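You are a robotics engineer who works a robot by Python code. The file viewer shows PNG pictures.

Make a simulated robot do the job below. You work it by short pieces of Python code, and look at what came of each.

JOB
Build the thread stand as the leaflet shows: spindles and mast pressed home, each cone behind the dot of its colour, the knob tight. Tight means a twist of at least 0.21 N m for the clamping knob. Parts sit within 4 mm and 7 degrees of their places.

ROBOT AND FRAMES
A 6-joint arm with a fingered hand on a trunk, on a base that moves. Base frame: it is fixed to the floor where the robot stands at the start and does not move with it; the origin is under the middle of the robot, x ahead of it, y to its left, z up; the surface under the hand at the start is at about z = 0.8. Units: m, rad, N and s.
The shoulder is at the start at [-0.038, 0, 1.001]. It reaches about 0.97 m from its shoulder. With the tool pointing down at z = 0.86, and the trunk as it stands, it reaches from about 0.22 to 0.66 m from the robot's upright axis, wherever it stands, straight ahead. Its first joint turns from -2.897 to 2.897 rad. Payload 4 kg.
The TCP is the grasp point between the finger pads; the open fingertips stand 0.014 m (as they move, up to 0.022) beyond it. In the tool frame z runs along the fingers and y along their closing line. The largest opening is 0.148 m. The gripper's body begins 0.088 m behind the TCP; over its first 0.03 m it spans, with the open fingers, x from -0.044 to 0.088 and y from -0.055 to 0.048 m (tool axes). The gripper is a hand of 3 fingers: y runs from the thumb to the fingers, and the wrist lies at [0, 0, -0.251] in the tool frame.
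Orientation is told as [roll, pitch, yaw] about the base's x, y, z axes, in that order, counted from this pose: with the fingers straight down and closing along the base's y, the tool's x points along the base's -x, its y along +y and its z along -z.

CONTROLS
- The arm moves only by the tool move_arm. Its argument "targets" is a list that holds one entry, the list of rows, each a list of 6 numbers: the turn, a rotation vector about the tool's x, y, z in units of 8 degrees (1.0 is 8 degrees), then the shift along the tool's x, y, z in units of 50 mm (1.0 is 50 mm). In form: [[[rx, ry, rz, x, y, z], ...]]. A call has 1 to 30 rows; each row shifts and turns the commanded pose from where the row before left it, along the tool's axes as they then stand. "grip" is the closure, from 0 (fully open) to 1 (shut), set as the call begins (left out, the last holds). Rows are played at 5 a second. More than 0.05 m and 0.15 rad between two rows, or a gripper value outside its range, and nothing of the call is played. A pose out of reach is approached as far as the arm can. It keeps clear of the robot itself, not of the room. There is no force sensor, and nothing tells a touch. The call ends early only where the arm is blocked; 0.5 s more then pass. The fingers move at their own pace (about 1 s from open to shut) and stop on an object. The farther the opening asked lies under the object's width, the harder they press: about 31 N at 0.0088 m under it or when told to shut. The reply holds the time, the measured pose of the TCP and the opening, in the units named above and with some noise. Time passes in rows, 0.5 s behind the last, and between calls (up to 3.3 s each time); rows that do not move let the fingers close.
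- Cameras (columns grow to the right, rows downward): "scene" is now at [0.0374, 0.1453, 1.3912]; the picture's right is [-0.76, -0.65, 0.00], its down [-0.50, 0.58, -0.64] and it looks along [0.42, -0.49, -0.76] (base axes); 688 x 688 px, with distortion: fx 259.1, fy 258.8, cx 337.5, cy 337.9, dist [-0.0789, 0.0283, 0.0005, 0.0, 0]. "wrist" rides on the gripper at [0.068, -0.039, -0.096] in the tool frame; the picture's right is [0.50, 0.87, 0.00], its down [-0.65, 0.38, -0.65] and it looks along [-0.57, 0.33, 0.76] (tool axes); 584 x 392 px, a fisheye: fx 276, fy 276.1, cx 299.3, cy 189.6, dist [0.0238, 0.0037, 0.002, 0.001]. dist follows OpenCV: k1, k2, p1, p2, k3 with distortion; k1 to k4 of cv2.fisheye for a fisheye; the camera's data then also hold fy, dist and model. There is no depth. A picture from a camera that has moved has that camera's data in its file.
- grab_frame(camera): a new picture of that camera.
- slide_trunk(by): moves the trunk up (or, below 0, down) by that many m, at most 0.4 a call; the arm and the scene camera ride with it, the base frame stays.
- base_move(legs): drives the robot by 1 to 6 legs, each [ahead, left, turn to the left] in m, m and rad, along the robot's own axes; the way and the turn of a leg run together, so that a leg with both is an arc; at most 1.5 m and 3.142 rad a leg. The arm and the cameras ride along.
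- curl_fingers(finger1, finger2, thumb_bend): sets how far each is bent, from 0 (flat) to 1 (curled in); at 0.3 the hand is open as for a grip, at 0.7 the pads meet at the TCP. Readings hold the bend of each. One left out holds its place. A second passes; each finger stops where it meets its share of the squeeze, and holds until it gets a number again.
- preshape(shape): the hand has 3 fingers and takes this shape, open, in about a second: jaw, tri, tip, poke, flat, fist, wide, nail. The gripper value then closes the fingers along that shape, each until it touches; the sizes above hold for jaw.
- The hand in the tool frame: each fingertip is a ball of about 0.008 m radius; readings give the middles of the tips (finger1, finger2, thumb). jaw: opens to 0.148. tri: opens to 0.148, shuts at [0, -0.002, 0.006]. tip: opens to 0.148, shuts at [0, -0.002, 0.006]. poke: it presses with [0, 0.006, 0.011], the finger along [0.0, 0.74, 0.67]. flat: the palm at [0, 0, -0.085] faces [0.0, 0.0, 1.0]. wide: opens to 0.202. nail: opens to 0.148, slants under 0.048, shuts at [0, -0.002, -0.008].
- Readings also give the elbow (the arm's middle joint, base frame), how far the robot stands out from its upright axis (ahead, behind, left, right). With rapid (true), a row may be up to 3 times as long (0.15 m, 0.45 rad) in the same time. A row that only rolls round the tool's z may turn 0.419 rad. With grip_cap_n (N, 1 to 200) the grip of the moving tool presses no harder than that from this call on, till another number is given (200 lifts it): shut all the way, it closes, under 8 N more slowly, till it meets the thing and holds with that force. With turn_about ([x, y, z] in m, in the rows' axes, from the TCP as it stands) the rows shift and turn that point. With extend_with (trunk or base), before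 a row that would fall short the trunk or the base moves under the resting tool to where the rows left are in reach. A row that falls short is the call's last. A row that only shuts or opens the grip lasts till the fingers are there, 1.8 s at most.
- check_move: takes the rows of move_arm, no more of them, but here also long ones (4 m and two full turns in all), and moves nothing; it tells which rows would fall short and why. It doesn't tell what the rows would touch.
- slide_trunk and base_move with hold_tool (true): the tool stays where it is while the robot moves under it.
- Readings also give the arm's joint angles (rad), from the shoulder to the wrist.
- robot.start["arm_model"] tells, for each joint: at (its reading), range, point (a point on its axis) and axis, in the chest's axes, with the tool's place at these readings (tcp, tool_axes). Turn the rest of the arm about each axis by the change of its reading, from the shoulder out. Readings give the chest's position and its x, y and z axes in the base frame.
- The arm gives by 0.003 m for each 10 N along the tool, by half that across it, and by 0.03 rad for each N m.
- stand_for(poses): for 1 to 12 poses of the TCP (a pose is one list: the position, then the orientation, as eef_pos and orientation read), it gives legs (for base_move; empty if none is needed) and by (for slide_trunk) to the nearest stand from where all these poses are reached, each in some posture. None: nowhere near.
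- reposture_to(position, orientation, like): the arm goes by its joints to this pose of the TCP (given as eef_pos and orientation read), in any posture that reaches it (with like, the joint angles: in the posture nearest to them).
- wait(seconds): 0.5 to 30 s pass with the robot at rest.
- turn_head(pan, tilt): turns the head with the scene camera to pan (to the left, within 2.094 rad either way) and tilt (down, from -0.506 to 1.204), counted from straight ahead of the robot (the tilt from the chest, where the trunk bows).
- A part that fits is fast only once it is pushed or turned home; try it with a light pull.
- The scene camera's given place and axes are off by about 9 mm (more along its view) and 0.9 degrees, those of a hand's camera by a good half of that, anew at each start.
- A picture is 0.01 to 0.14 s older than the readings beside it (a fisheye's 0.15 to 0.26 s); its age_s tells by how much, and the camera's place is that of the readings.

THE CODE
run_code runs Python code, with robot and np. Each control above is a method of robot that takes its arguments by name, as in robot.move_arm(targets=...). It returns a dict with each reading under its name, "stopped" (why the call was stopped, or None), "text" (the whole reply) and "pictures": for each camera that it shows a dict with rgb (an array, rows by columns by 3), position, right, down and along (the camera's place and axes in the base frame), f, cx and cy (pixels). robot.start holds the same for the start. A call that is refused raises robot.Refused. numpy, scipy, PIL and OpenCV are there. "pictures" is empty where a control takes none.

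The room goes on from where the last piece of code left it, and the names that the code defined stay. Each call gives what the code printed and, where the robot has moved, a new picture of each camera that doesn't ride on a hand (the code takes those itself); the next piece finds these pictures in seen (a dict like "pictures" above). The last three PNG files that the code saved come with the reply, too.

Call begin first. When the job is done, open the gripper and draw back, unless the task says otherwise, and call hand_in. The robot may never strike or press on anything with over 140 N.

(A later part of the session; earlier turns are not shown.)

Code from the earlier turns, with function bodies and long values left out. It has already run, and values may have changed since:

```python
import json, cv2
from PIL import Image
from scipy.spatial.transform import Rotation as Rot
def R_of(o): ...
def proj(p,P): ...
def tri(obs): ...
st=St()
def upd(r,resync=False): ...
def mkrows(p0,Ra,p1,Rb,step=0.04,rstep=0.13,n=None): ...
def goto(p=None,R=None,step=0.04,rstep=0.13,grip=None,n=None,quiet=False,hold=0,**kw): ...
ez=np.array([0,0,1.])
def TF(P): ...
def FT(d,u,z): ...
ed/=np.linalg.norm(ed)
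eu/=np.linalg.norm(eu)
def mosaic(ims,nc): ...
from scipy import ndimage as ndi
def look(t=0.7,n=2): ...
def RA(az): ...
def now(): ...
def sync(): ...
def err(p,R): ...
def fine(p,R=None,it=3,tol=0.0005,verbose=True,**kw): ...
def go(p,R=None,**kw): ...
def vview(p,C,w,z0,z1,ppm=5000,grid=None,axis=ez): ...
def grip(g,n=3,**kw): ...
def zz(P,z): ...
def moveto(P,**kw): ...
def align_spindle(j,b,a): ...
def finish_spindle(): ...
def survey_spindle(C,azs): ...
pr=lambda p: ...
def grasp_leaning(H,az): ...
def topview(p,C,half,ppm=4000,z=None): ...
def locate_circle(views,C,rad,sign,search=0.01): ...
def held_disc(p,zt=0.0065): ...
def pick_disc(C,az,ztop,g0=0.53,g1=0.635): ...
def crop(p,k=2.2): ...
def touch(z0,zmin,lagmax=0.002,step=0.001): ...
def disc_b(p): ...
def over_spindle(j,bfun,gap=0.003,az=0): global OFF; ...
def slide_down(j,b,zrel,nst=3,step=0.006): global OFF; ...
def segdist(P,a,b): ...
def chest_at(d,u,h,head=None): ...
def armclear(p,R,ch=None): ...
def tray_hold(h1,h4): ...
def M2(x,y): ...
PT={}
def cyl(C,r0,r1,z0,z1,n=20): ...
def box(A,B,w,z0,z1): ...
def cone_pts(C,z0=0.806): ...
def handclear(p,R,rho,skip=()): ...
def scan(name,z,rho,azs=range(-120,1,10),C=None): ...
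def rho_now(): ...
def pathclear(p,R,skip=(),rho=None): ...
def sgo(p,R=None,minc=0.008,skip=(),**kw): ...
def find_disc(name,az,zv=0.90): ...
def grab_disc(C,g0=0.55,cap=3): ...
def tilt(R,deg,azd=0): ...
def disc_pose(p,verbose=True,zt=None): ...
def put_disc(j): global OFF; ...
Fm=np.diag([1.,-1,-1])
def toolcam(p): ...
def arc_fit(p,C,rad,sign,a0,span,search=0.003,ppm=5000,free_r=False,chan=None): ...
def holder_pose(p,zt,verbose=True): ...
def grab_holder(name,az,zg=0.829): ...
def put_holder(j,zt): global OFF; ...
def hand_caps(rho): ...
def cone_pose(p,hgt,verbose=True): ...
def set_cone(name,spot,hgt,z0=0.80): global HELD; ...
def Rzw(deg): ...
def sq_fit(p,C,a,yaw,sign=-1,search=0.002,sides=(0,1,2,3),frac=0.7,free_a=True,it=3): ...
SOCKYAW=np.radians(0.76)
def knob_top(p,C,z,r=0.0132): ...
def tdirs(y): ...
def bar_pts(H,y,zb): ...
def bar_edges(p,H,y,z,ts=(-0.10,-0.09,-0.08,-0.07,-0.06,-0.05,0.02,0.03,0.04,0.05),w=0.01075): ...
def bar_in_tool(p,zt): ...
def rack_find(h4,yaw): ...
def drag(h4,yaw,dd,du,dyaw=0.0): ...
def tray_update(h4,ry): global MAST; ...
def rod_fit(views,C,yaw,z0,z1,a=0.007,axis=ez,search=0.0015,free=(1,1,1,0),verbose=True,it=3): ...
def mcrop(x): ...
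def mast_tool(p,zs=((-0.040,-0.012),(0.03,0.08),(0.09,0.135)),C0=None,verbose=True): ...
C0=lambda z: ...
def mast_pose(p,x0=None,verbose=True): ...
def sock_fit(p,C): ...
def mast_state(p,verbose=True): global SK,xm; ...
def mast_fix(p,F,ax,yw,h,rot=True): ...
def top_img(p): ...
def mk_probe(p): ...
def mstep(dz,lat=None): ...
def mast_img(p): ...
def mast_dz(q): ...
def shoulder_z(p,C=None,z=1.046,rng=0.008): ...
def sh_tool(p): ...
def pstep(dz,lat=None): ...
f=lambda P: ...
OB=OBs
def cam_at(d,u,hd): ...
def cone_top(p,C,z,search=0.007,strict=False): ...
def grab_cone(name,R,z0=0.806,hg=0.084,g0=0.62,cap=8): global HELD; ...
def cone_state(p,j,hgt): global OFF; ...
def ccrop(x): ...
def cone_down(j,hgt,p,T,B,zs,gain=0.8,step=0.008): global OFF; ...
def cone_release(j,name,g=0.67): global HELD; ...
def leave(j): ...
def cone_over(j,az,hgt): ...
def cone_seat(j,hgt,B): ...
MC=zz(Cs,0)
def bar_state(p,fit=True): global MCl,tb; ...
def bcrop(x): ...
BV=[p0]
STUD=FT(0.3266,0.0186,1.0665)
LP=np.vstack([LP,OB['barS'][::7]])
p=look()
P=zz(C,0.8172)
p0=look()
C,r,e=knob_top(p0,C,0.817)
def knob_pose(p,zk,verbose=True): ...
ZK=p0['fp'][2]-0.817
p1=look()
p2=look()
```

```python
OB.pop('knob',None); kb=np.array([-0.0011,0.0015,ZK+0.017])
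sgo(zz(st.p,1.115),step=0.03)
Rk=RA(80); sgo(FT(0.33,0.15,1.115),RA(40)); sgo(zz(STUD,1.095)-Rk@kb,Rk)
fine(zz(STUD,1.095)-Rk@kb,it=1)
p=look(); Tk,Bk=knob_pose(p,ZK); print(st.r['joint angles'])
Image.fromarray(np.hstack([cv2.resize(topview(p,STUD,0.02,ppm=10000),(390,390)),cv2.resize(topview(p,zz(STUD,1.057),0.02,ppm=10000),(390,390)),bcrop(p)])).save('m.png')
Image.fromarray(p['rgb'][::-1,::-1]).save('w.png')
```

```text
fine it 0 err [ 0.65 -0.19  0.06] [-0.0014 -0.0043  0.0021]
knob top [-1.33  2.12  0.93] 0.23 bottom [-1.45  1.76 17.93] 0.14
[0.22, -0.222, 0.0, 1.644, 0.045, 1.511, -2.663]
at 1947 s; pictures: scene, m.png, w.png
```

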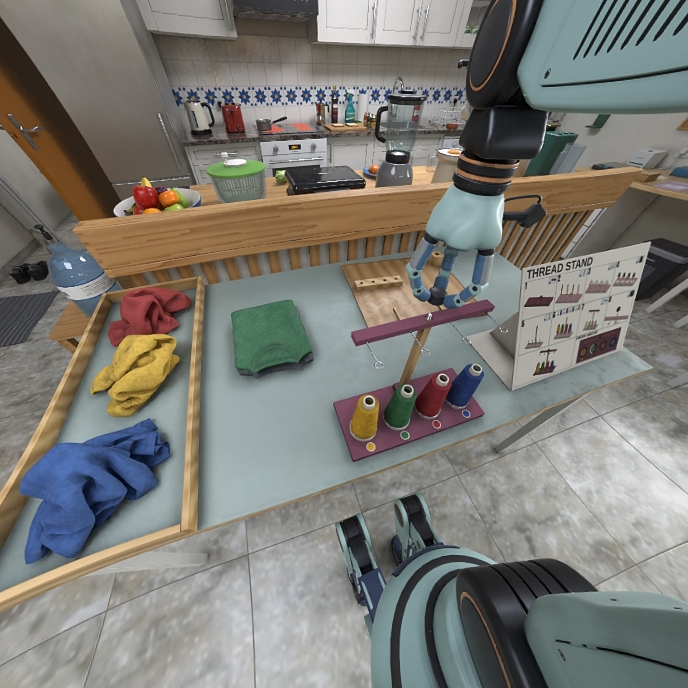

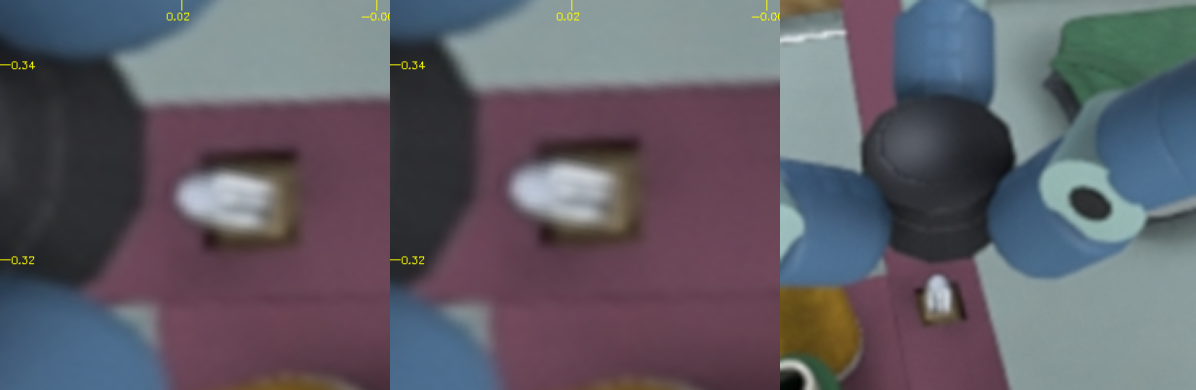

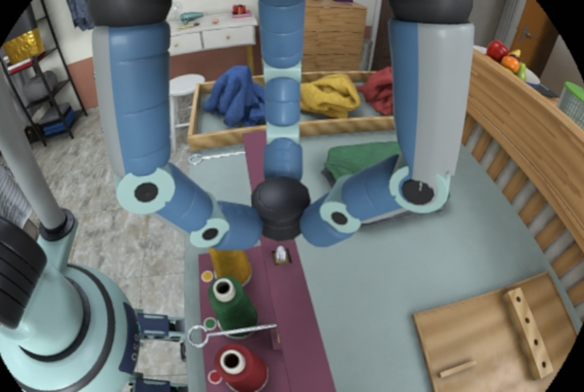

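```python
STUD=FT(0.3266,0.0181,1.0665); kb=np.array([-0.00135,0.0018,ZK+0.017])
def kstate(p):
    B=p['fp']+p['fR']@kb; T,Bt=knob_pose(p,ZK,False)
    print('bottom-stud',np.round(TF(B-STUD)*1000,1),'lag',np.round(TF(p['fp']-st.p)*1000,1),round((p['tp'][2]-st.p[2])*1000,1),'knob in tool',np.round(T[:2]*1000,1),np.round(Bt[:2]*1000,1),'q7',st.r['joint angles'][6]); return B
B=kstate(p)
go(st.p+(STUD+ez*0.004-B),quiet=True,step=0.008); p=look(0.5,1); B=kstate(p)
go(st.p+(STUD+ez*0.002-B),quiet=True,step=0.002); p=look(0.5,1); B=kstate(p); l0=(p['fp']-st.p)[2]; ps=[p]
for i in range(12):
    e=STUD-B; e[2]=0
    goto(st.p-ez*0.001+(0.5*e if i<2 else 0),quiet=True); p=look(0.5,1); B=kstate(p); ps.append(p)
    if (p['fp']-st.p)[2]-l0>0.0017: break
Image.fromarray(mosaic([bcrop(x) for x in (ps[0],ps[-2],ps[-1])],3)).save('m.png')
```

```text
bottom-stud [ 0.7  0.7 28.6] lag [-0.3 -1.5  2.1] 2.1 knob in tool [-1.3  2.1] [-1.5  1.8] q7 -2.663
bottom-stud [1.  0.8 3.5] lag [ 0.7 -0.7  1.6] 1.4 knob in tool [-1.3  2.1] [-0.9  2.2] q7 -2.663
bottom-stud [ 0.2 -0.5  2.2] lag [ 0.9 -1.3  1.8] 1.9 knob in tool [-1.3  2. ] [-0.7  2.3] q7 -2.667
bottom-stud [-0.8 -0.4  0.6] lag [-0.1 -1.4  1.2] 1.0 knob in tool [-1.2  2.3] [-0.5  2.6] q7 -2.667
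bottom-stud [-0.8 -0.4  0.6] lag [-0.5 -1.6  2.2] 2.0 knob in tool [-1.1  2. ] [-0.6  2.4] q7 -2.667
bottom-stud [-0.3 -0.5  0.2] lag [ 0.  -1.7  2.8] 2.1 knob in tool [-1.1  2.2] [-0.6  2.4] q7 -2.667
bottom-stud [-0.6  0.1 -1.9] lag [-0.2 -1.1  1.7] 2.9 knob in tool [-1.2  2.3] [-0.6  2. ] q7 -2.667
bottom-stud [-0.5  0.1 -3. ] lag [-0.1 -1.1  1.6] 2.6 knob in tool [-1.3  2.4] [-1.   0.7] q7 -2.667
bottom-stud [-0.  -0.  -3.7] lag [ 0.3 -1.2  1.9] 1.8 knob in tool [-1.1  2.4] [-1.1 -0.3] q7 -2.665
bottom-stud [-0.3 -0.  -5.1] lag [ 0.  -1.2  1.5] 2.9 knob in tool [-1.2  2. ] [-0.8  1.6] q7 -2.665
bottom-stud [ 0.1  0.7 -5.5] lag [ 0.5 -0.5  2.1] 1.3 knob in tool [-1.   1.7] [1.1 2.2] q7 -2.665
bottom-stud [ 0.3  0.9 -6.2] lag [ 0.6 -0.3  2.4] 2.3 knob in tool [-0.8  1.7] [1.1 2.8] q7 -2.663
bottom-stud [ 0.1  0.8 -6.9] lag [ 0.5 -0.4  2.7] 3.0 knob in tool [-1.1  1.9] [1. 3.] q7 -2.662
bottom-stud [-0.   0.8 -7.5] lag [ 0.3 -0.4  3.1] 3.6 knob in tool [-1.4  2.1] [0.5 2.9] q7 -2.662
bottom-stud [ 0.1 -0.1 -7.5] lag [ 0.5 -1.3  4.1] 4.5 knob in tool [-1.9  2.5] [1.1 3.4] q7 -2.665
at 1961 s; pictures: scene, m.png
```

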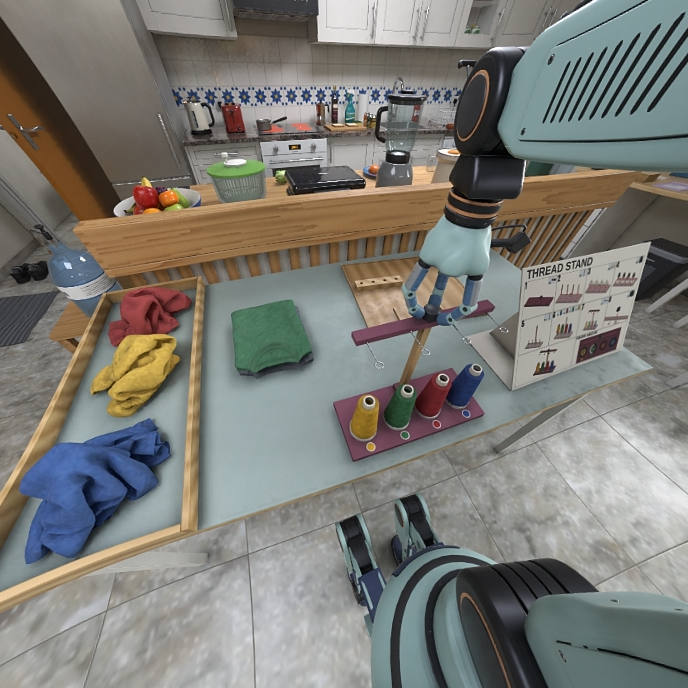

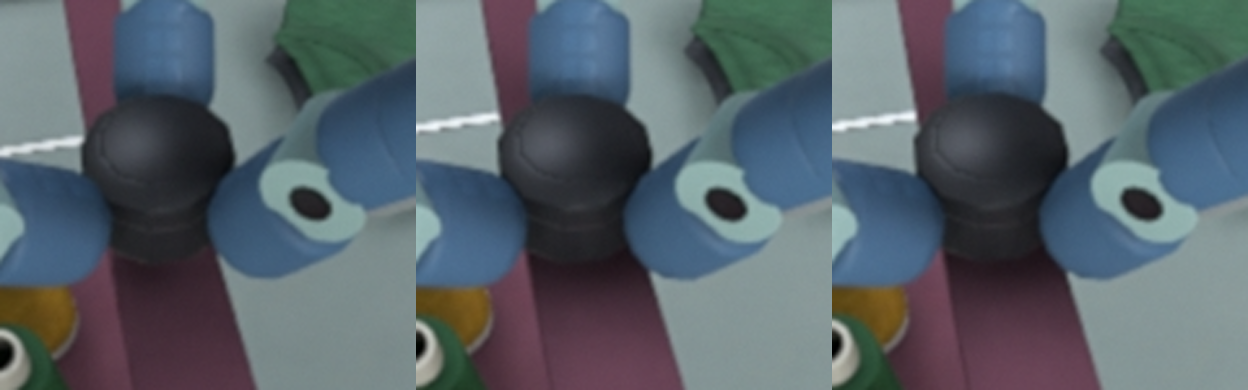

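```python
def knob_phase(p,zk,T):
    q=toolcam(p); a0=np.arctan2(q['position'][1],q['position'][0])+np.pi; C=Fm@T
    ang=a0+np.radians(np.linspace(-90,90,121)); rs=np.linspace(0.0117,0.0147,41); img=p['rgb'].astype(np.float32)
    P=C+np.c_[np.cos(ang),np.sin(ang),0*ang][:,None,:]*rs[None,:,None]
    uv=proj(q,P.reshape(-1,3)).astype(np.float32).reshape(len(ang),len(rs),2); pr=cv2.remap(img,uv[...,0],uv[...,1],cv2.INTER_CUBIC)
    gr=np.linalg.norm(np.gradient(ndi.gaussian_filter1d(pr,1.5,axis=1),axis=1),axis=2); gw=np.clip(gr-0.6*gr.max(1,keepdims=True),0,None)+1e-9; re=(gw*rs).sum(1)/gw.sum(1)
    re=re-ndi.uniform_filter1d(re,20,mode='reflect'); re=np.clip(re,-0.0004,0.0004); w=np.minimum(gr.max(1),2)
    z=(w*re*np.exp(12j*(ang-a0))).sum()/w.sum(); return round(float(np.degrees(np.angle(z))/12),1),round(float(abs(z)*2000),2)
AZ=80.
def twist(deg,dz=0.,lat=None,per=7.0):
    """turn clockwise (seen from above) by deg about the knob's axis"""
    global AZ
    n=max(1,int(np.ceil(abs(deg)/per))); K=st.p+st.R@kb; rows=[]; p0,R0=st.p.copy(),st.R.copy(); lat=np.zeros(3) if lat is None else lat
    for i in range(1,n+1):
        R=Rzw(-deg*i/n)@st.R; p=K+(ez*dz+lat)*i/n-R@kb; rows+=mkrows(p0,R0,p,R,0.04,0.4,1); p0,R0=p,R
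    for i in range(0,len(rows),30):
        r=robot.move_arm(targets=[rows[i:i+30]]); upd(r)
        if r['stopped']: print('STOP',r['text']); break
    st.p,st.R=p0,R0; AZ-=deg
def kst(tag=''):
    p=look(0.5,1); B=p['fp']+p['fR']@kb; T,Bt=knob_pose(p,ZK,False)
    ey=Rot.from_matrix(p['fR']@st.R.T).as_rotvec()[2]; ey2=Rot.from_matrix(R_of(st.r['orientation'])@st.R.T).as_rotvec()[2]
    tp=np.array(st.r['fingertips']); ta=np.degrees(np.arctan2(tp[:,1]-kb[1],tp[:,0]-kb[0]))-np.array([30,150,-90])
    print(tag,'az',round(AZ),'q7',st.r['joint angles'][6],'B',np.round(TF(B-STUD)*1000,1),'lag',np.round(TF(p['fp']-st.p)*1000,1),'yawlag %.4f %.4f'%(ey,ey2),'knob',np.round(T[:2]*1000,1),'ph',knob_phase(p,ZK,T),'fing',np.round(ta,1),np.round(tp[:,2]*1000,1))
    return p
goto(st.p+ez*0.0008,quiet=True); ps=[kst()]
for i in range(5):
    twist(30 if i<3 else 45,dz=-0.0001); ps.append(kst())
Image.fromarray(mosaic([bcrop(x) for x in ps],3)).save('m.png')
```

```text
az 80 q7 -2.665 B [-0.1 -0.1 -6.7] lag [ 0.2 -1.2  4.1] yawlag 0.0015 0.0007 knob [-1.9  2.4] ph (-7.3, 0.05) fing [-6.1  3.1  3.1] [5.7 5.3 6.5]
 az 50 q7 -2.143 B [ 0.4  1.3 -7.1] lag [0.7 0.  3.8] yawlag 0.0046 0.0023 knob [-2.3  1.9] ph (-5.6, 0.22) fing [-4.3  1.   3.1] [4.7 5.6 6.5]
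 az 20 q7 -1.614 B [ 0.1  0.6 -7. ] lag [ 0.3 -0.5  4. ] yawlag 0.0005 -0.0011 knob [-2.3  2.2] ph (-6.6, 0.12) fing [-4.3  1.   4.8] [4.7 5.6 6.2]
 az -10 q7 -1.089 B [ 0.   0.5 -7. ] lag [ 0.3 -0.7  4.1] yawlag 0.0011 0.0015 knob [-1.9  2.4] ph (-3.0, 0.16) fing [-5.7  0.5  7.5] [6.4 5.  6.8]
 az -55 q7 -0.295 B [-0.4  0.6 -7.8] lag [-0.  -0.5  3.4] yawlag 0.0021 0.0009 knob [-2.4  2.8] ph (-2.7, 0.17) fing [-4.8  2.8  5.5] [5.2 4.9 5.4]
 az -100 q7 0.492 B [-0.4  1.1 -7.9] lag [-0.  -0.1  3.4] yawlag 0.0017 -0.0017 knob [-1.7  2.6] ph (-4.3, 0.08) fing [-4.8 -0.2  4.5] [5.2 5.3 6.4]
at 1973 s; pictures: scene, m.png
```

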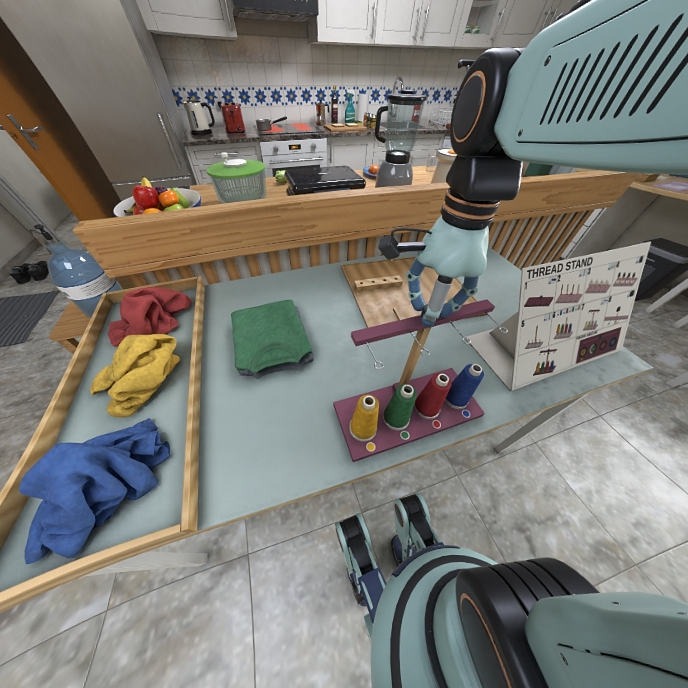

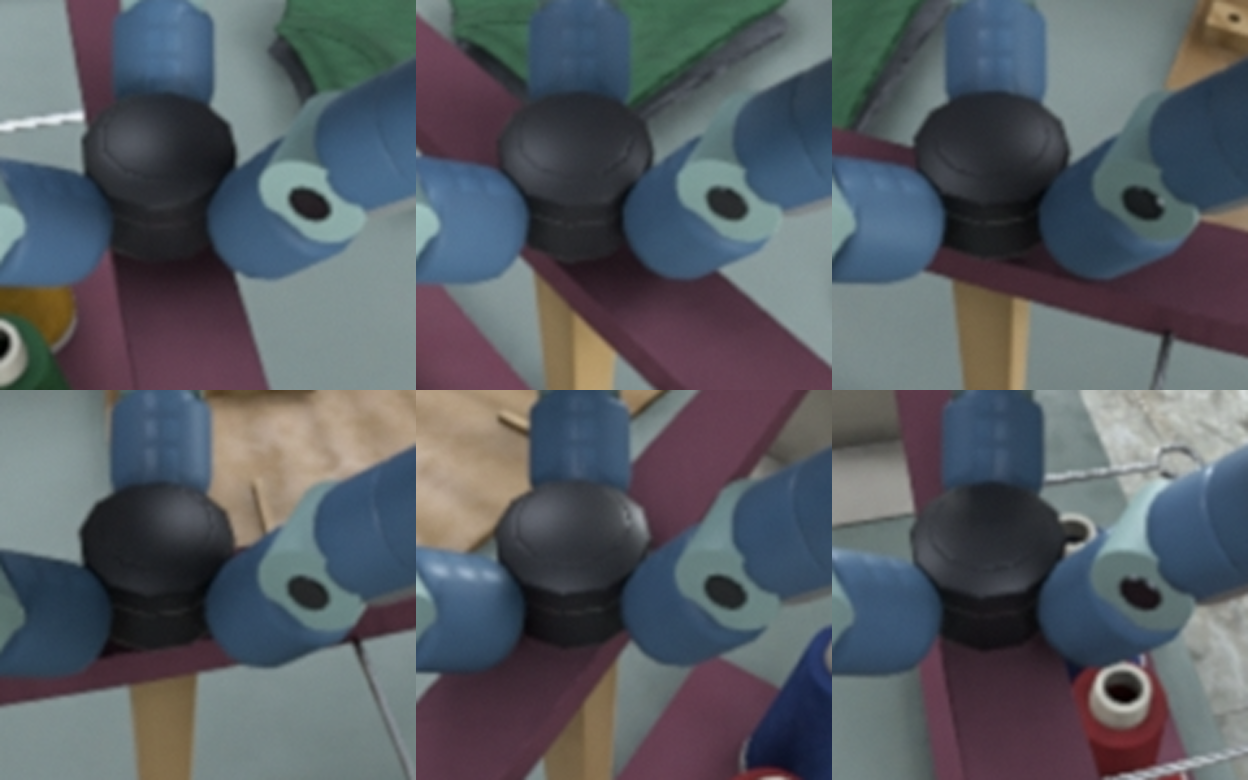

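```python
ps=[]
for i in range(3):
    twist(42,dz=-0.0001); ps.append(kst())
goto(st.p+ez*0.0015,quiet=True)
grip(0.70,n=4); p=look(); ps.append(p); T,Bt=knob_pose(p,ZK)
# wind back with open fingers, taking views on the way
KV=[p]
def spin_to(az):
    global AZ
    n=int(np.ceil(abs(az-AZ)/20)); rows=[[0,0,-(az-AZ)/n/8.0,0,0,0]]*n
    upd(robot.move_arm(targets=[rows])); st.R=Rzw(az-AZ)@st.R; AZ=az
go(zz(STUD,now()[0][2])+(st.p-now()[0]),quiet=True)
for az in (-180,-90,0,80):
    spin_to(az); KV.append(look()); print(az,st.r['joint angles'][6],err(st.p,st.R)[1])
Image.fromarray(mosaic([bcrop(x) for x in ps+KV[1:]],4)).save('m.png')
Image.fromarray(np.hstack([vview(q,STUD,0.045,1.03,1.095,ppm=8000,grid=(-0.0135,0.0135)) for q in KV[1:]])).save('g.png')
```

```text
az -142 q7 1.227 B [-1.   1.1 -7.9] lag [-0.7 -0.1  3.4] yawlag 0.0034 0.0032 knob [-2.   2.9] ph (-4.9, 0.16) fing [-4.8 -0.2  4.5] [5.2 5.3 6.4]
 az -184 q7 1.955 B [-0.1  0.8 -8.1] lag [ 0.3 -0.4  3.3] yawlag 0.0007 0.0022 knob [-1.5  2.7] ph (-5.7, 0.21) fing [-6.9 -0.2  4.5] [6.3 5.3 5.7]
 az -226 q7 2.681 B [-0.   1.2 -8.8] lag [ 0.3 -0.   2.8] yawlag 0.0024 -0.0007 knob [-1.8  2.4] ph (-6.0, 0.13) fing [-6.1 -0.2  4.5] [4.8 5.3 5.7]
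grip 0.7 open 0.0454 tips [ 25.4  14.6   5.6 -26.   15.1   4.4   0.5 -30.5   5.4] stop None
knob top [-1.55  1.35  0.93] 0.22 bottom [-2.08  0.7  17.93] 0.26
-180 1.876 [ 0.0023 -0.0018  0.0049]
-90 0.309 [ 0.0011 -0.0008  0.0032]
0 -1.26 [ 0.0029 -0.0009 -0.0007]
80 -2.655 [-0.0013 -0.0028  0.0014]
at 1990 s; pictures: scene, m.png, g.png
```

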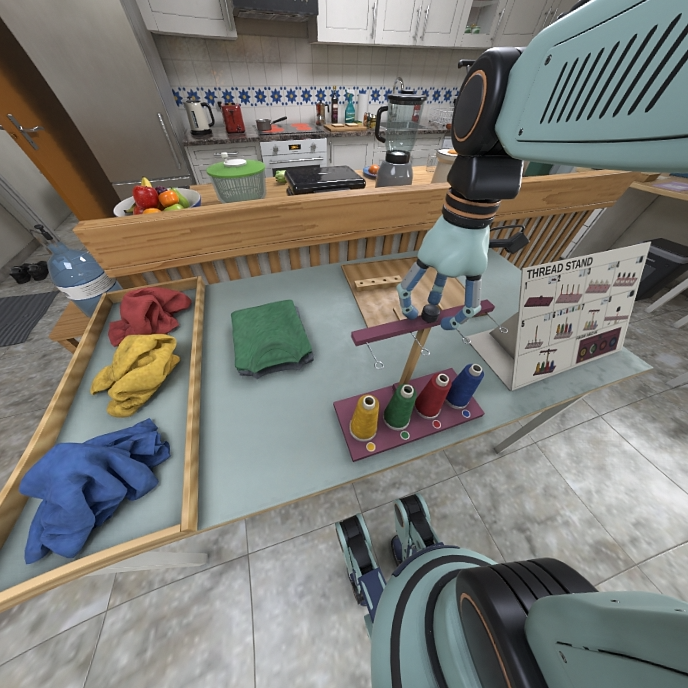

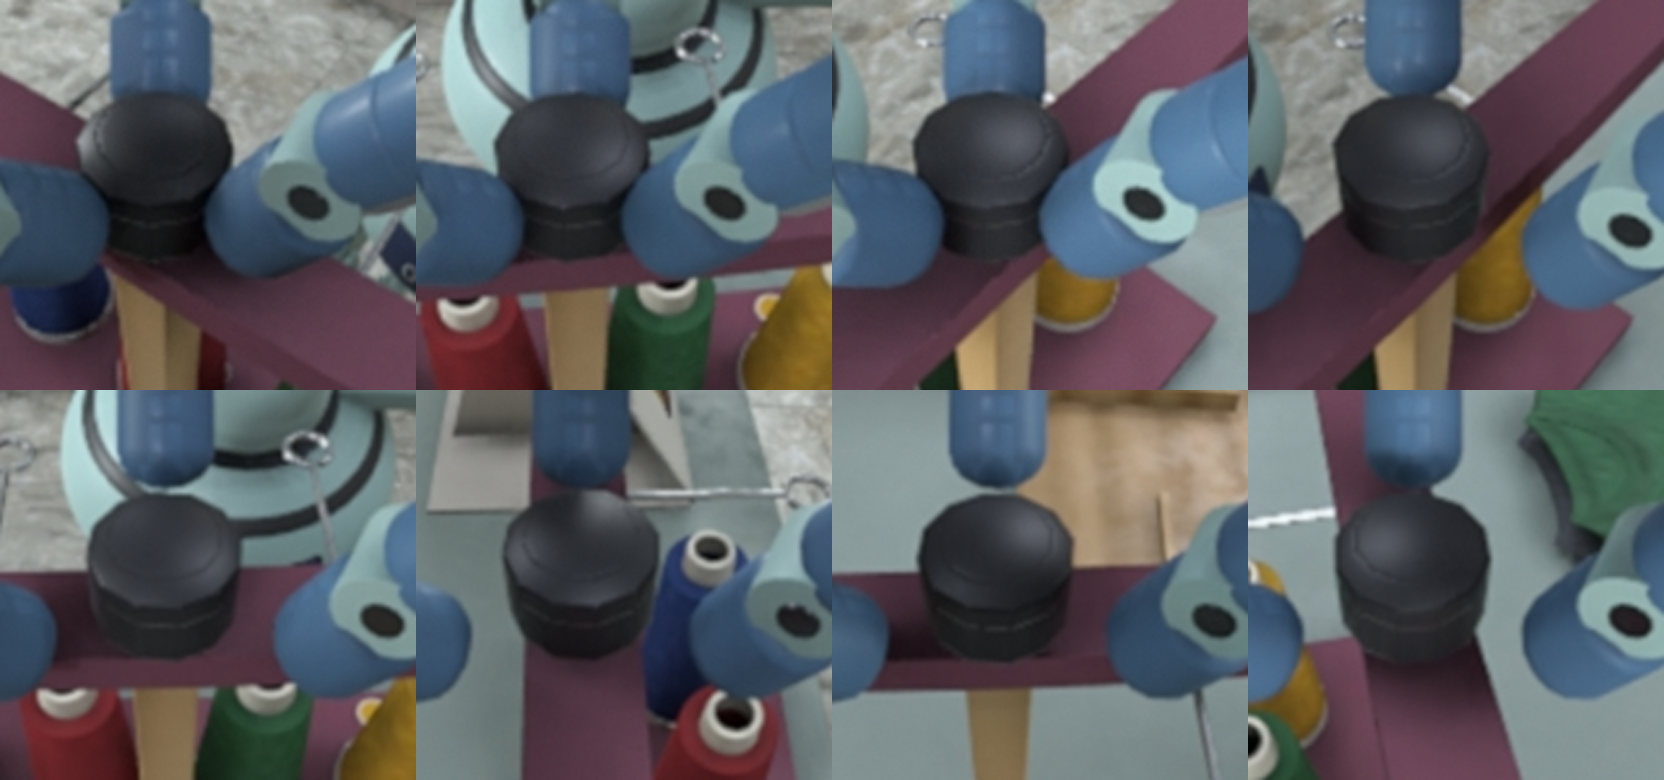

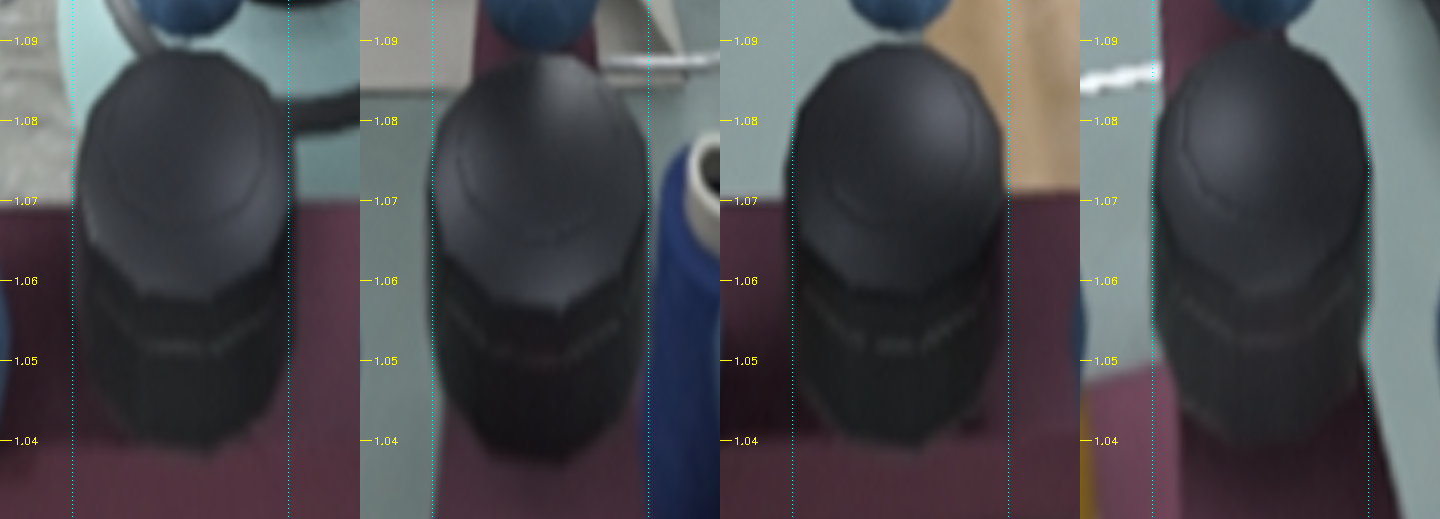

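```python
STUD=FT(0.3268,0.0186,1.0665)
fine(zz(STUD,1.0755),it=2,tol=0.0005); p=look(); ZK=p['fp'][2]-1.0747; T,Bt=knob_pose(p,ZK)
l0=(p['fp']-st.p)[2]; print('free lag',TF(p['fp']-st.p))
grip(1.0,n=7,grip_cap_n=8); goto(st.p-ez*0.001,quiet=True)
p=look(); kb=p['fR'].T@(zz(STUD,1.0577)-p['fp']); print(kb); ps=[kst()]
for i in range(15):
    twist(20,dz=-0.00005); ps.append(kst())
    ey=Rot.from_matrix(ps[-1]['fR']@st.R.T).as_rotvec()[2]
    if ey>0.0058: break
Image.fromarray(mosaic([bcrop(x) for x in ps[-8:]],4)).save('m.png')
```

```text
fine it 1 err [ 0.1   0.32 -0.48] [ 0.0003 -0.0011  0.0011]
knob top [-1.08  0.87  0.32] 0.34 bottom [ 2.91  1.26 17.32] 0.81
free lag [0.     0.0002 0.0022]
grip 1.0 open 0.0227 tips [ 15.9   9.7   6.2 -18.    9.3   5.4   0.4 -17.8   5.5] stop None
[-0.0004  0.0004  0.0166]
 az 80 q7 -2.658 B [ 0.   0.  -8.8] lag [-0.1 -0.7  2.5] yawlag 0.0009 0.0007 knob [-2.6  2. ] ph (-14.5, 0.16) fing [-0.3  3.2  2.5] [6.2 5.4 5.5]
 az 60 q7 -2.307 B [ 0.4  0.1 -8.4] lag [ 0.3 -0.6  2.9] yawlag 0.0047 0.0038 knob [-2.5  1.8] ph (-4.0, 0.2) fing [-0.8 -1.5  2.5] [5.7 5.2 5.5]
 az 40 q7 -1.957 B [ 0.4  0.  -9.5] lag [ 0.3 -0.7  1.8] yawlag 0.0001 -0.0011 knob [-2.4  2.9] ph (-8.9, 0.14) fing [-0.3 -1.5  4.3] [4.7 5.2 5.7]
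 az 20 q7 -1.609 B [ 0.1 -0.6 -9.8] lag [ 0.1 -1.2  1.6] yawlag 0.0014 -0.0001 knob [-2.6  3. ] ph (-9.8, 0.15) fing [ 3.4 -1.5  4.3] [5.  5.2 5.7]
 az 0 q7 -1.262 B [-0.9 -0.5 -8.9] lag [-1.  -1.2  2.6] yawlag 0.0036 0.0050 knob [-2.8  3. ] ph (-11.4, 0.12) fing [ 1.5 -1.1  4.3] [7.  6.  5.7]
 az -20 q7 -0.904 B [-0.7 -0.2 -9. ] lag [-0.7 -0.8  2.6] yawlag 0.0002 0.0011 knob [-2.4  2.6] ph (-9.4, 0.11) fing [-0.6 -4.3  2.3] [6.  6.3 4.7]
 az -40 q7 -0.559 B [-0.8 -0.3 -9. ] lag [-0.8 -1.   2.6] yawlag 0.0020 0.0011 knob [-2.4  2.8] ph (-8.8, 0.11) fing [ 2.1 -4.3  2.3] [5.9 6.3 4.7]
 az -60 q7 -0.208 B [-1.2  0.2 -9. ] lag [-1.1 -0.5  2.6] yawlag -0.0003 0.0002 knob [-2.6  2.4] ph (-9.9, 0.1) fing [ 2.1 -4.3  2.3] [5.9 6.3 4.7]
 az -80 q7 0.136 B [-1.1  0.3 -9.6] lag [-1.1 -0.4  2. ] yawlag 0.0023 0.0023 knob [-2.9  2.9] ph (-8.6, 0.13) fing [ 2.1 -4.3  2.3] [5.9 6.3 4.7]
 az -100 q7 0.489 B [-0.7  1.3 -9.7] lag [-0.7  0.6  2. ] yawlag 0.0024 0.0053 knob [-2.7  2.5] ph (-9.0, 0.1) fing [-0.8 -4.3  2.3] [5.8 6.3 4.7]
 az -120 q7 0.843 B [-0.2  0.9 -9.8] lag [-0.2  0.3  2. ] yawlag 0.0001 0.0024 knob [-3.2  2.9] ph (-10.2, 0.13) fing [ 3.8 -0.1  2.3] [6.5 4.3 4.7]
 az -140 q7 1.19 B [-0.4  1.1 -9.9] lag [-0.3  0.4  1.9] yawlag -0.0026 -0.0027 knob [-2.9  3. ] ph (-10.4, 0.15) fing [ 3.8 -1.4  2.3] [6.5 5.2 4.7]
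 az -160 q7 1.532 B [ 0.5  1.5 -9.3] lag [0.5 0.7 2.6] yawlag 0.0006 0.0003 knob [-2.9  3.2] ph (-9.9, 0.13) fing [ 3.8 -1.4  2.3] [6.5 5.2 4.7]
 az -180 q7 1.878 B [ 0.3  1.2 -9.3] lag [0.3 0.5 2.6] yawlag 0.0040 0.0034 knob [-2.5  3. ] ph (-10.9, 0.17) fing [ 3.8 -1.4  2.3] [6.5 5.2 4.7]
 az -200 q7 2.232 B [  0.7   0.8 -10. ] lag [0.6 0.  2. ] yawlag -0.0007 -0.0025 knob [-2.7  3. ] ph (-8.7, 0.21) fing [ 3.8 -1.4  2.3] [6.5 5.2 4.7]
 az -220 q7 2.583 B [ 1.3  0.  -9.3] lag [ 1.2 -0.7  2.8] yawlag -0.0068 -0.0055 knob [-2.4  3.3] ph (-5.2, 0.08) fing [ 3.8 -1.4  2.3] [6.5 5.2 4.7]
at 2017 s; pictures: scene, m.png
```

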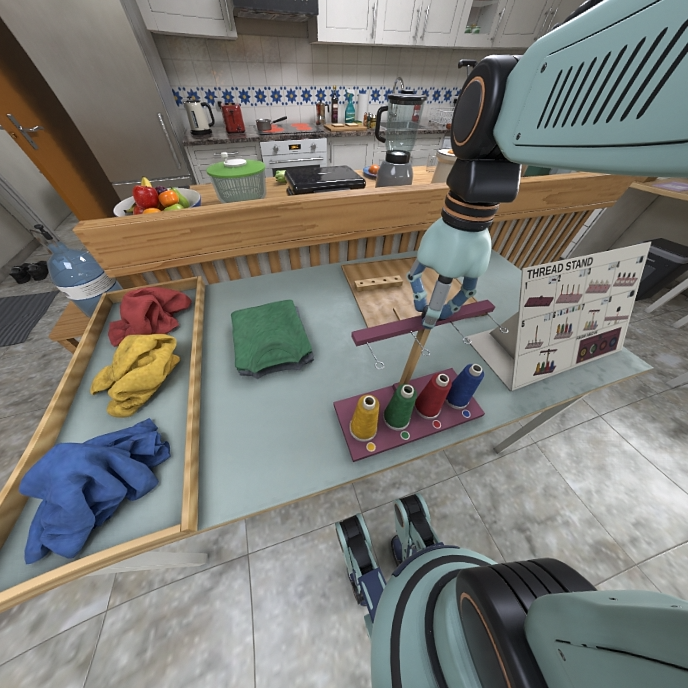

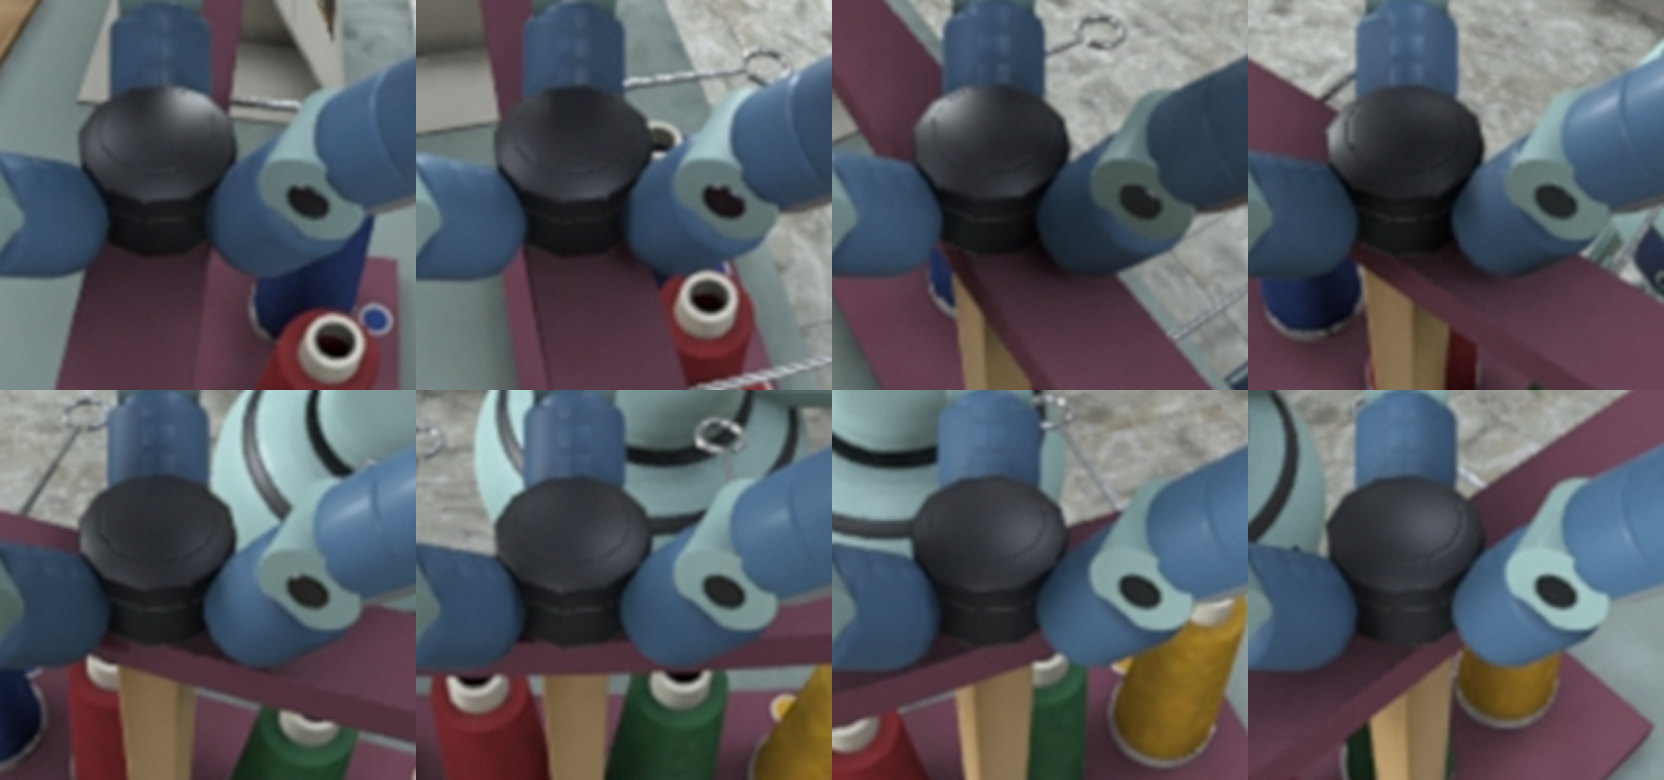

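```python
def knob_z(views):
    obs=[]
    for q in views:
        C,r,e=knob_top(q,STUD,1.075); obs.append((q,proj(q,C)[0]))
    X,e=tri(obs); return X
print('after stroke 1',TF(knob_z(KV[1:])))
def release_and_wind():
    global KV
    goto(st.p+ez*0.0005,quiet=True); grip(0.70,n=4)
    KV=[]
    for az in (-180,-90,0,85):
        if az>AZ: spin_to(az); KV.append(look(0.5,1))
    X=knob_z(KV); print('knob top',TF(X)); return X
X=release_and_wind()
```

```text
after stroke 1 [0.3267 0.0188 1.0771]
grip 0.7 open 0.0437 tips [ 26.2  15.3   6.  -26.7  15.    5.9   0.4 -29.6   5.8] stop None
knob top [0.3262 0.0185 1.076 ]
at 2027 s; pictures: scene
```

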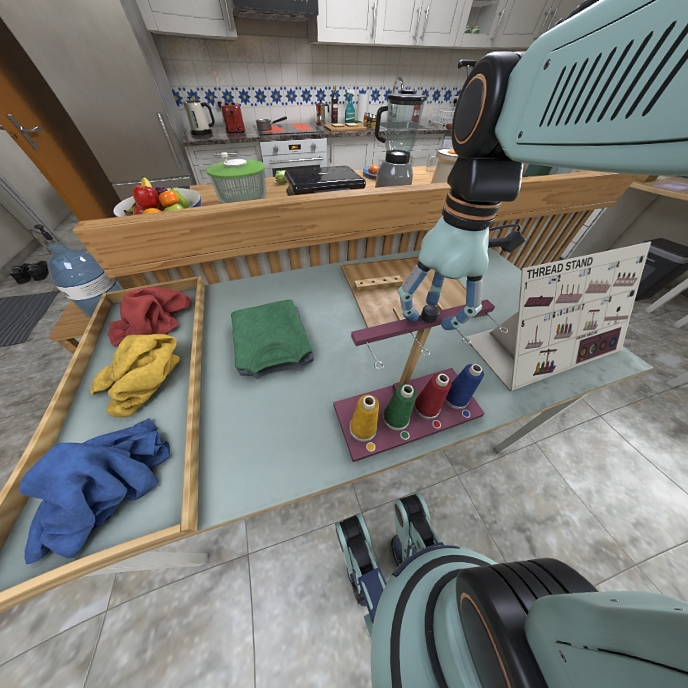

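```python
def stroke(ztop,cap=8,stepdeg=30,thr=0.0062):
    global ZK,kb
    fine(zz(STUD,max(ztop-0.0015,1.0738)),it=2,tol=0.0006,verbose=False); p=look(); ZK=p['fp'][2]-ztop
    print('free lag',np.round(TF(p['fp']-st.p)*1000,1))
    grip(1.0,n=7,grip_cap_n=cap); goto(st.p-ez*0.001,quiet=True)
    p=look(0.5,1); kb=p['fR'].T@(zz(STUD,ztop-0.017)-p['fp']); kb[:2]=0.5*kb[:2]+0.5*np.array([-0.0006,0.0006]); ps=[kst()]
    while AZ-stepdeg>-232:
        twist(stepdeg,dz=-0.001*stepdeg/360); ps.append(kst())
        ey=Rot.from_matrix(ps[-1]['fR']@st.R.T).as_rotvec()[2]; ey2=Rot.from_matrix(R_of(st.r['orientation'])@st.R.T).as_rotvec()[2]
        if (ey+ey2)/2>thr: print('twist seen'); break
    Image.fromarray(mosaic([bcrop(x) for x in ps[-8:]],4)).save('m.png'); return ps
ps=stroke(1.076)
```

```text
free lag [-0.1 -1.1  4. ]
grip 1.0 open 0.022 tips [ 16.4   9.8   5.8 -16.8   9.6   6.2  -0.4 -19.4   6.2] stop None
 az 85 q7 -2.74 B [ 0.   0.3 -7.5] lag [ 0.  -1.5  2.5] yawlag -0.0015 -0.0015 knob [-0.6  1. ] ph (-13.0, 0.19) fing [-0.1  1.1 -0.7] [5.8 5.  6.2]
 az 55 q7 -2.218 B [ 0.1  0.1 -7.9] lag [ 0.1 -1.7  2.2] yawlag -0.0000 0.0011 knob [-0.8  0.9] ph (-9.5, 0.16) fing [-0.8  1.9 -0.7] [6.  4.7 6.2]
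 az 25 q7 -1.696 B [-0.3  0.  -7.9] lag [-0.2 -1.8  2.3] yawlag 0.0018 0.0017 knob [-1.1  1. ] ph (-11.6, 0.15) fing [-1.5  1.9 -0.7] [6.1 4.7 6.2]
 az -5 q7 -1.168 B [-1.  -0.4 -7.9] lag [-0.9 -2.2  2.4] yawlag -0.0023 -0.0007 knob [-1.5  1.1] ph (-12.3, 0.12) fing [-0.1  1.9 -0.7] [6.9 4.7 6.2]
 az -35 q7 -0.648 B [-0.4 -0.4 -7.8] lag [-0.3 -2.2  2.5] yawlag -0.0024 -0.0041 knob [-1.4  1.3] ph (-13.4, 0.08) fing [-1.4 -0.6  1.4] [6.  5.2 6.6]
 az -65 q7 -0.124 B [-0.6  0.3 -8.2] lag [-0.5 -1.6  2.2] yawlag -0.0009 -0.0015 knob [-1.7  1.4] ph (-9.7, 0.08) fing [-1.4  3.1  1.4] [6.  5.2 6.6]
 az -95 q7 0.396 B [ 0.2  0.5 -8.5] lag [ 0.3 -1.4  2. ] yawlag 0.0022 0.0011 knob [-2.   0.9] ph (-7.9, 0.16) fing [-1.4  4.   0.5] [6.  4.7 5.1]
 az -125 q7 0.916 B [-0.4 -0.  -7.9] lag [-0.3 -1.9  2.7] yawlag 0.0018 0.0027 knob [-1.1  1.1] ph (-10.9, 0.17) fing [1.  0.6 1.4] [6.6 5.6 5.5]
 az -155 q7 1.443 B [-0.2  0.2 -8.3] lag [-0.1 -1.6  2.3] yawlag 0.0029 0.0031 knob [-1.3  1.2] ph (-10.1, 0.17) fing [ 1.  -0.8  1.4] [6.6 5.2 5.5]
 az -185 q7 1.972 B [ 0.1  0.3 -8.4] lag [ 0.2 -1.5  2.4] yawlag 0.0009 -0.0013 knob [-1.1  1.5] ph (-8.3, 0.16) fing [1.  0.8 1.4] [6.6 5.7 5.5]
 az -215 q7 2.496 B [ 0.  -0.1 -8.4] lag [ 0.1 -1.9  2.4] yawlag 0.0008 -0.0017 knob [-1.1  1.3] ph (-10.3, 0.11) fing [1.  0.8 1.4] [6.6 5.7 5.5]
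at 2051 s; pictures: scene, m.png
```

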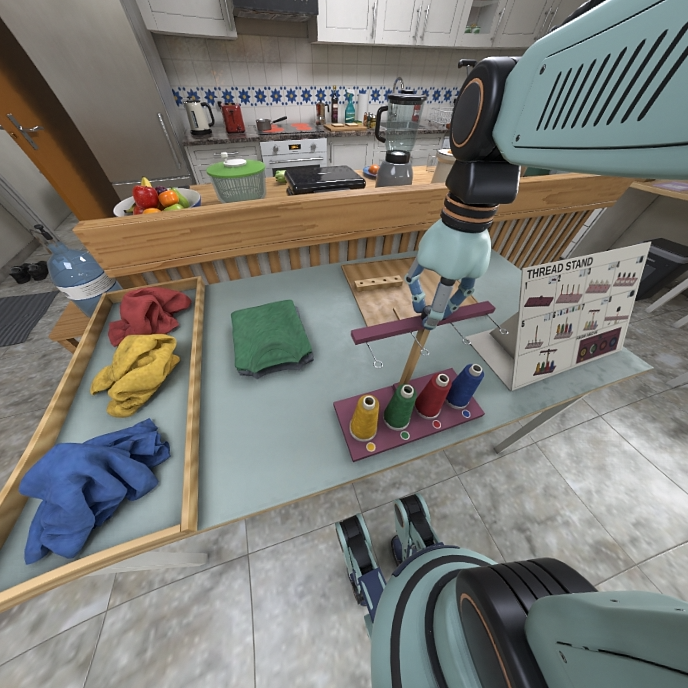

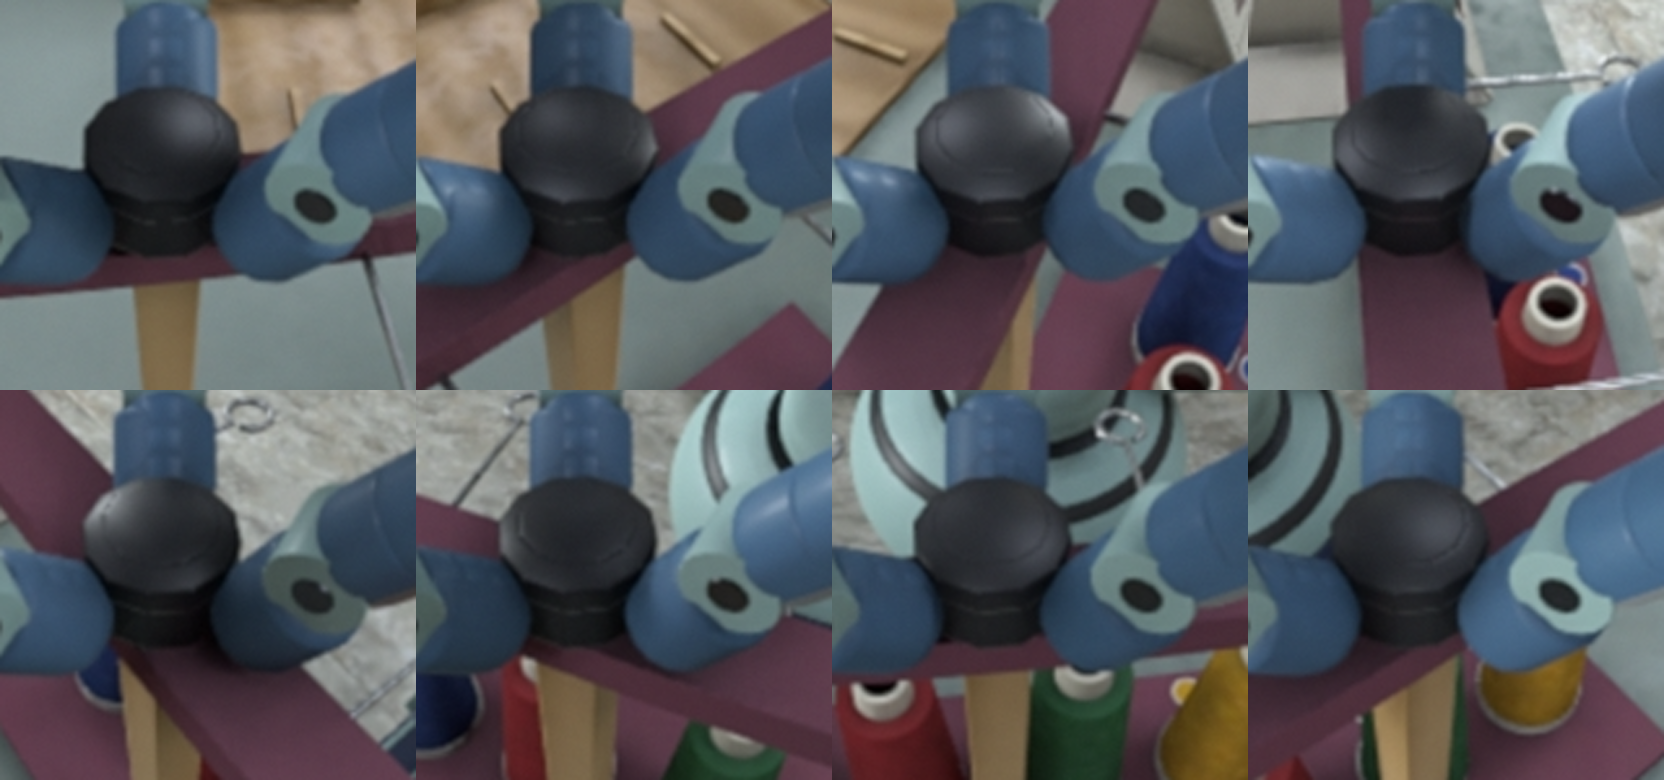

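```python
X=release_and_wind()
ps=stroke(X[2],stepdeg=25)
```

```text
grip 0.7 open 0.0444 tips [ 26.8  15.3   5.9 -26.   15.3   5.8   0.2 -29.6   6.1] stop None
knob top [0.326  0.0185 1.0729]
free lag [-0.6 -2.3  3.2]
grip 1.0 open 0.0244 tips [ 15.8   9.7   6.2 -17.6  10.5   5.4   0.2 -20.6   6.6] stop None
 az 85 q7 -2.742 B [ -0.3  -0.3 -10.6] lag [-0.6 -2.5  2.8] yawlag -0.0023 -0.0025 knob [-1.7  1. ] ph (-11.9, 0.19) fing [-2.8 -3.4  1.1] [5.7 5.  5. ]
 az 60 q7 -2.306 B [ -0.2   0.5 -10.5] lag [-0.6 -1.6  3. ] yawlag 0.0009 0.0008 knob [-1.6  0. ] ph (-7.2, 0.05) fing [-1.8 -3.4  2.8] [6.1 5.  5.7]
 az 35 q7 -1.855 B [-0.2  0.5 -9.9] lag [-0.6 -1.5  3.7] yawlag -0.0067 -0.0049 knob [-1.3  0.2] ph (-7.2, 0.25) fing [-1.8 -3.4  2.8] [6.1 5.  5.7]
 az 10 q7 -1.431 B [ 0.1  0.5 -9.9] lag [-0.3 -1.6  3.8] yawlag 0.0008 -0.0005 knob [-1.6  0.4] ph (-7.0, 0.11) fing [-1.  -2.3  2.8] [5.7 5.  5.7]
 az -15 q7 -0.993 B [  0.1   0.7 -10. ] lag [-0.2 -1.4  3.8] yawlag 0.0037 0.0048 knob [-2.2  0.4] ph (2.5, 0.17) fing [-1.  -2.3  4.5] [5.7 5.  6.2]
 az -40 q7 -0.562 B [  0.    0.1 -10.6] lag [-0.3 -2.1  3.2] yawlag 0.0020 0.0021 knob [-1.9  0.3] ph (-6.3, 0.06) fing [-1.   2.7  4.5] [5.7 4.9 6.2]
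 az -65 q7 -0.122 B [ -0.2   0.1 -10.7] lag [-0.6 -2.   3.2] yawlag 0.0030 0.0035 knob [-2.1  0.7] ph (-3.7, 0.14) fing [-1.   0.7  1.9] [5.7 4.6 5.7]
 az -90 q7 0.321 B [  0.1   0.6 -10. ] lag [-0.3 -1.5  3.9] yawlag 0.0019 0.0008 knob [-2.2  0.7] ph (-5.9, 0.09) fing [-1.  -1.7  3.3] [5.7 5.8 4.8]
 az -115 q7 0.759 B [-0.1  0.  -9.7] lag [-0.4 -2.   4.3] yawlag -0.0016 -0.0019 knob [-1.9  0.6] ph (-5.0, 0.18) fing [-1.  -1.7  2.4] [5.7 5.8 5.2]
 az -140 q7 1.187 B [ -0.3   0.3 -10.3] lag [-0.7 -1.9  3.8] yawlag 0.0007 0.0033 knob [-1.9  1.1] ph (-3.6, 0.16) fing [-1.   1.9  2.4] [5.7 4.7 4.6]
 az -165 q7 1.621 B [ -0.2   0.5 -10.4] lag [-0.6 -1.6  3.8] yawlag 0.0031 0.0036 knob [-1.9  1.3] ph (-4.9, 0.14) fing [-3.6  1.9  2.4] [6.1 4.7 4.6]
 az -190 q7 2.059 B [ -0.1   0.3 -11.1] lag [-0.4 -1.8  3.1] yawlag -0.0008 -0.0031 knob [-1.8  1.2] ph (-3.9, 0.09) fing [-3.6 -1.4  2.4] [6.1 5.3 4.6]
 az -215 q7 2.487 B [ -0.   -0.5 -10.4] lag [-0.4 -2.7  3.9] yawlag 0.0024 0.0033 knob [-1.2  1.2] ph (-3.0, 0.18) fing [ 2.  -0.2  0.6] [5.8 5.2 5.4]
at 2087 s; pictures: scene, m.png
```

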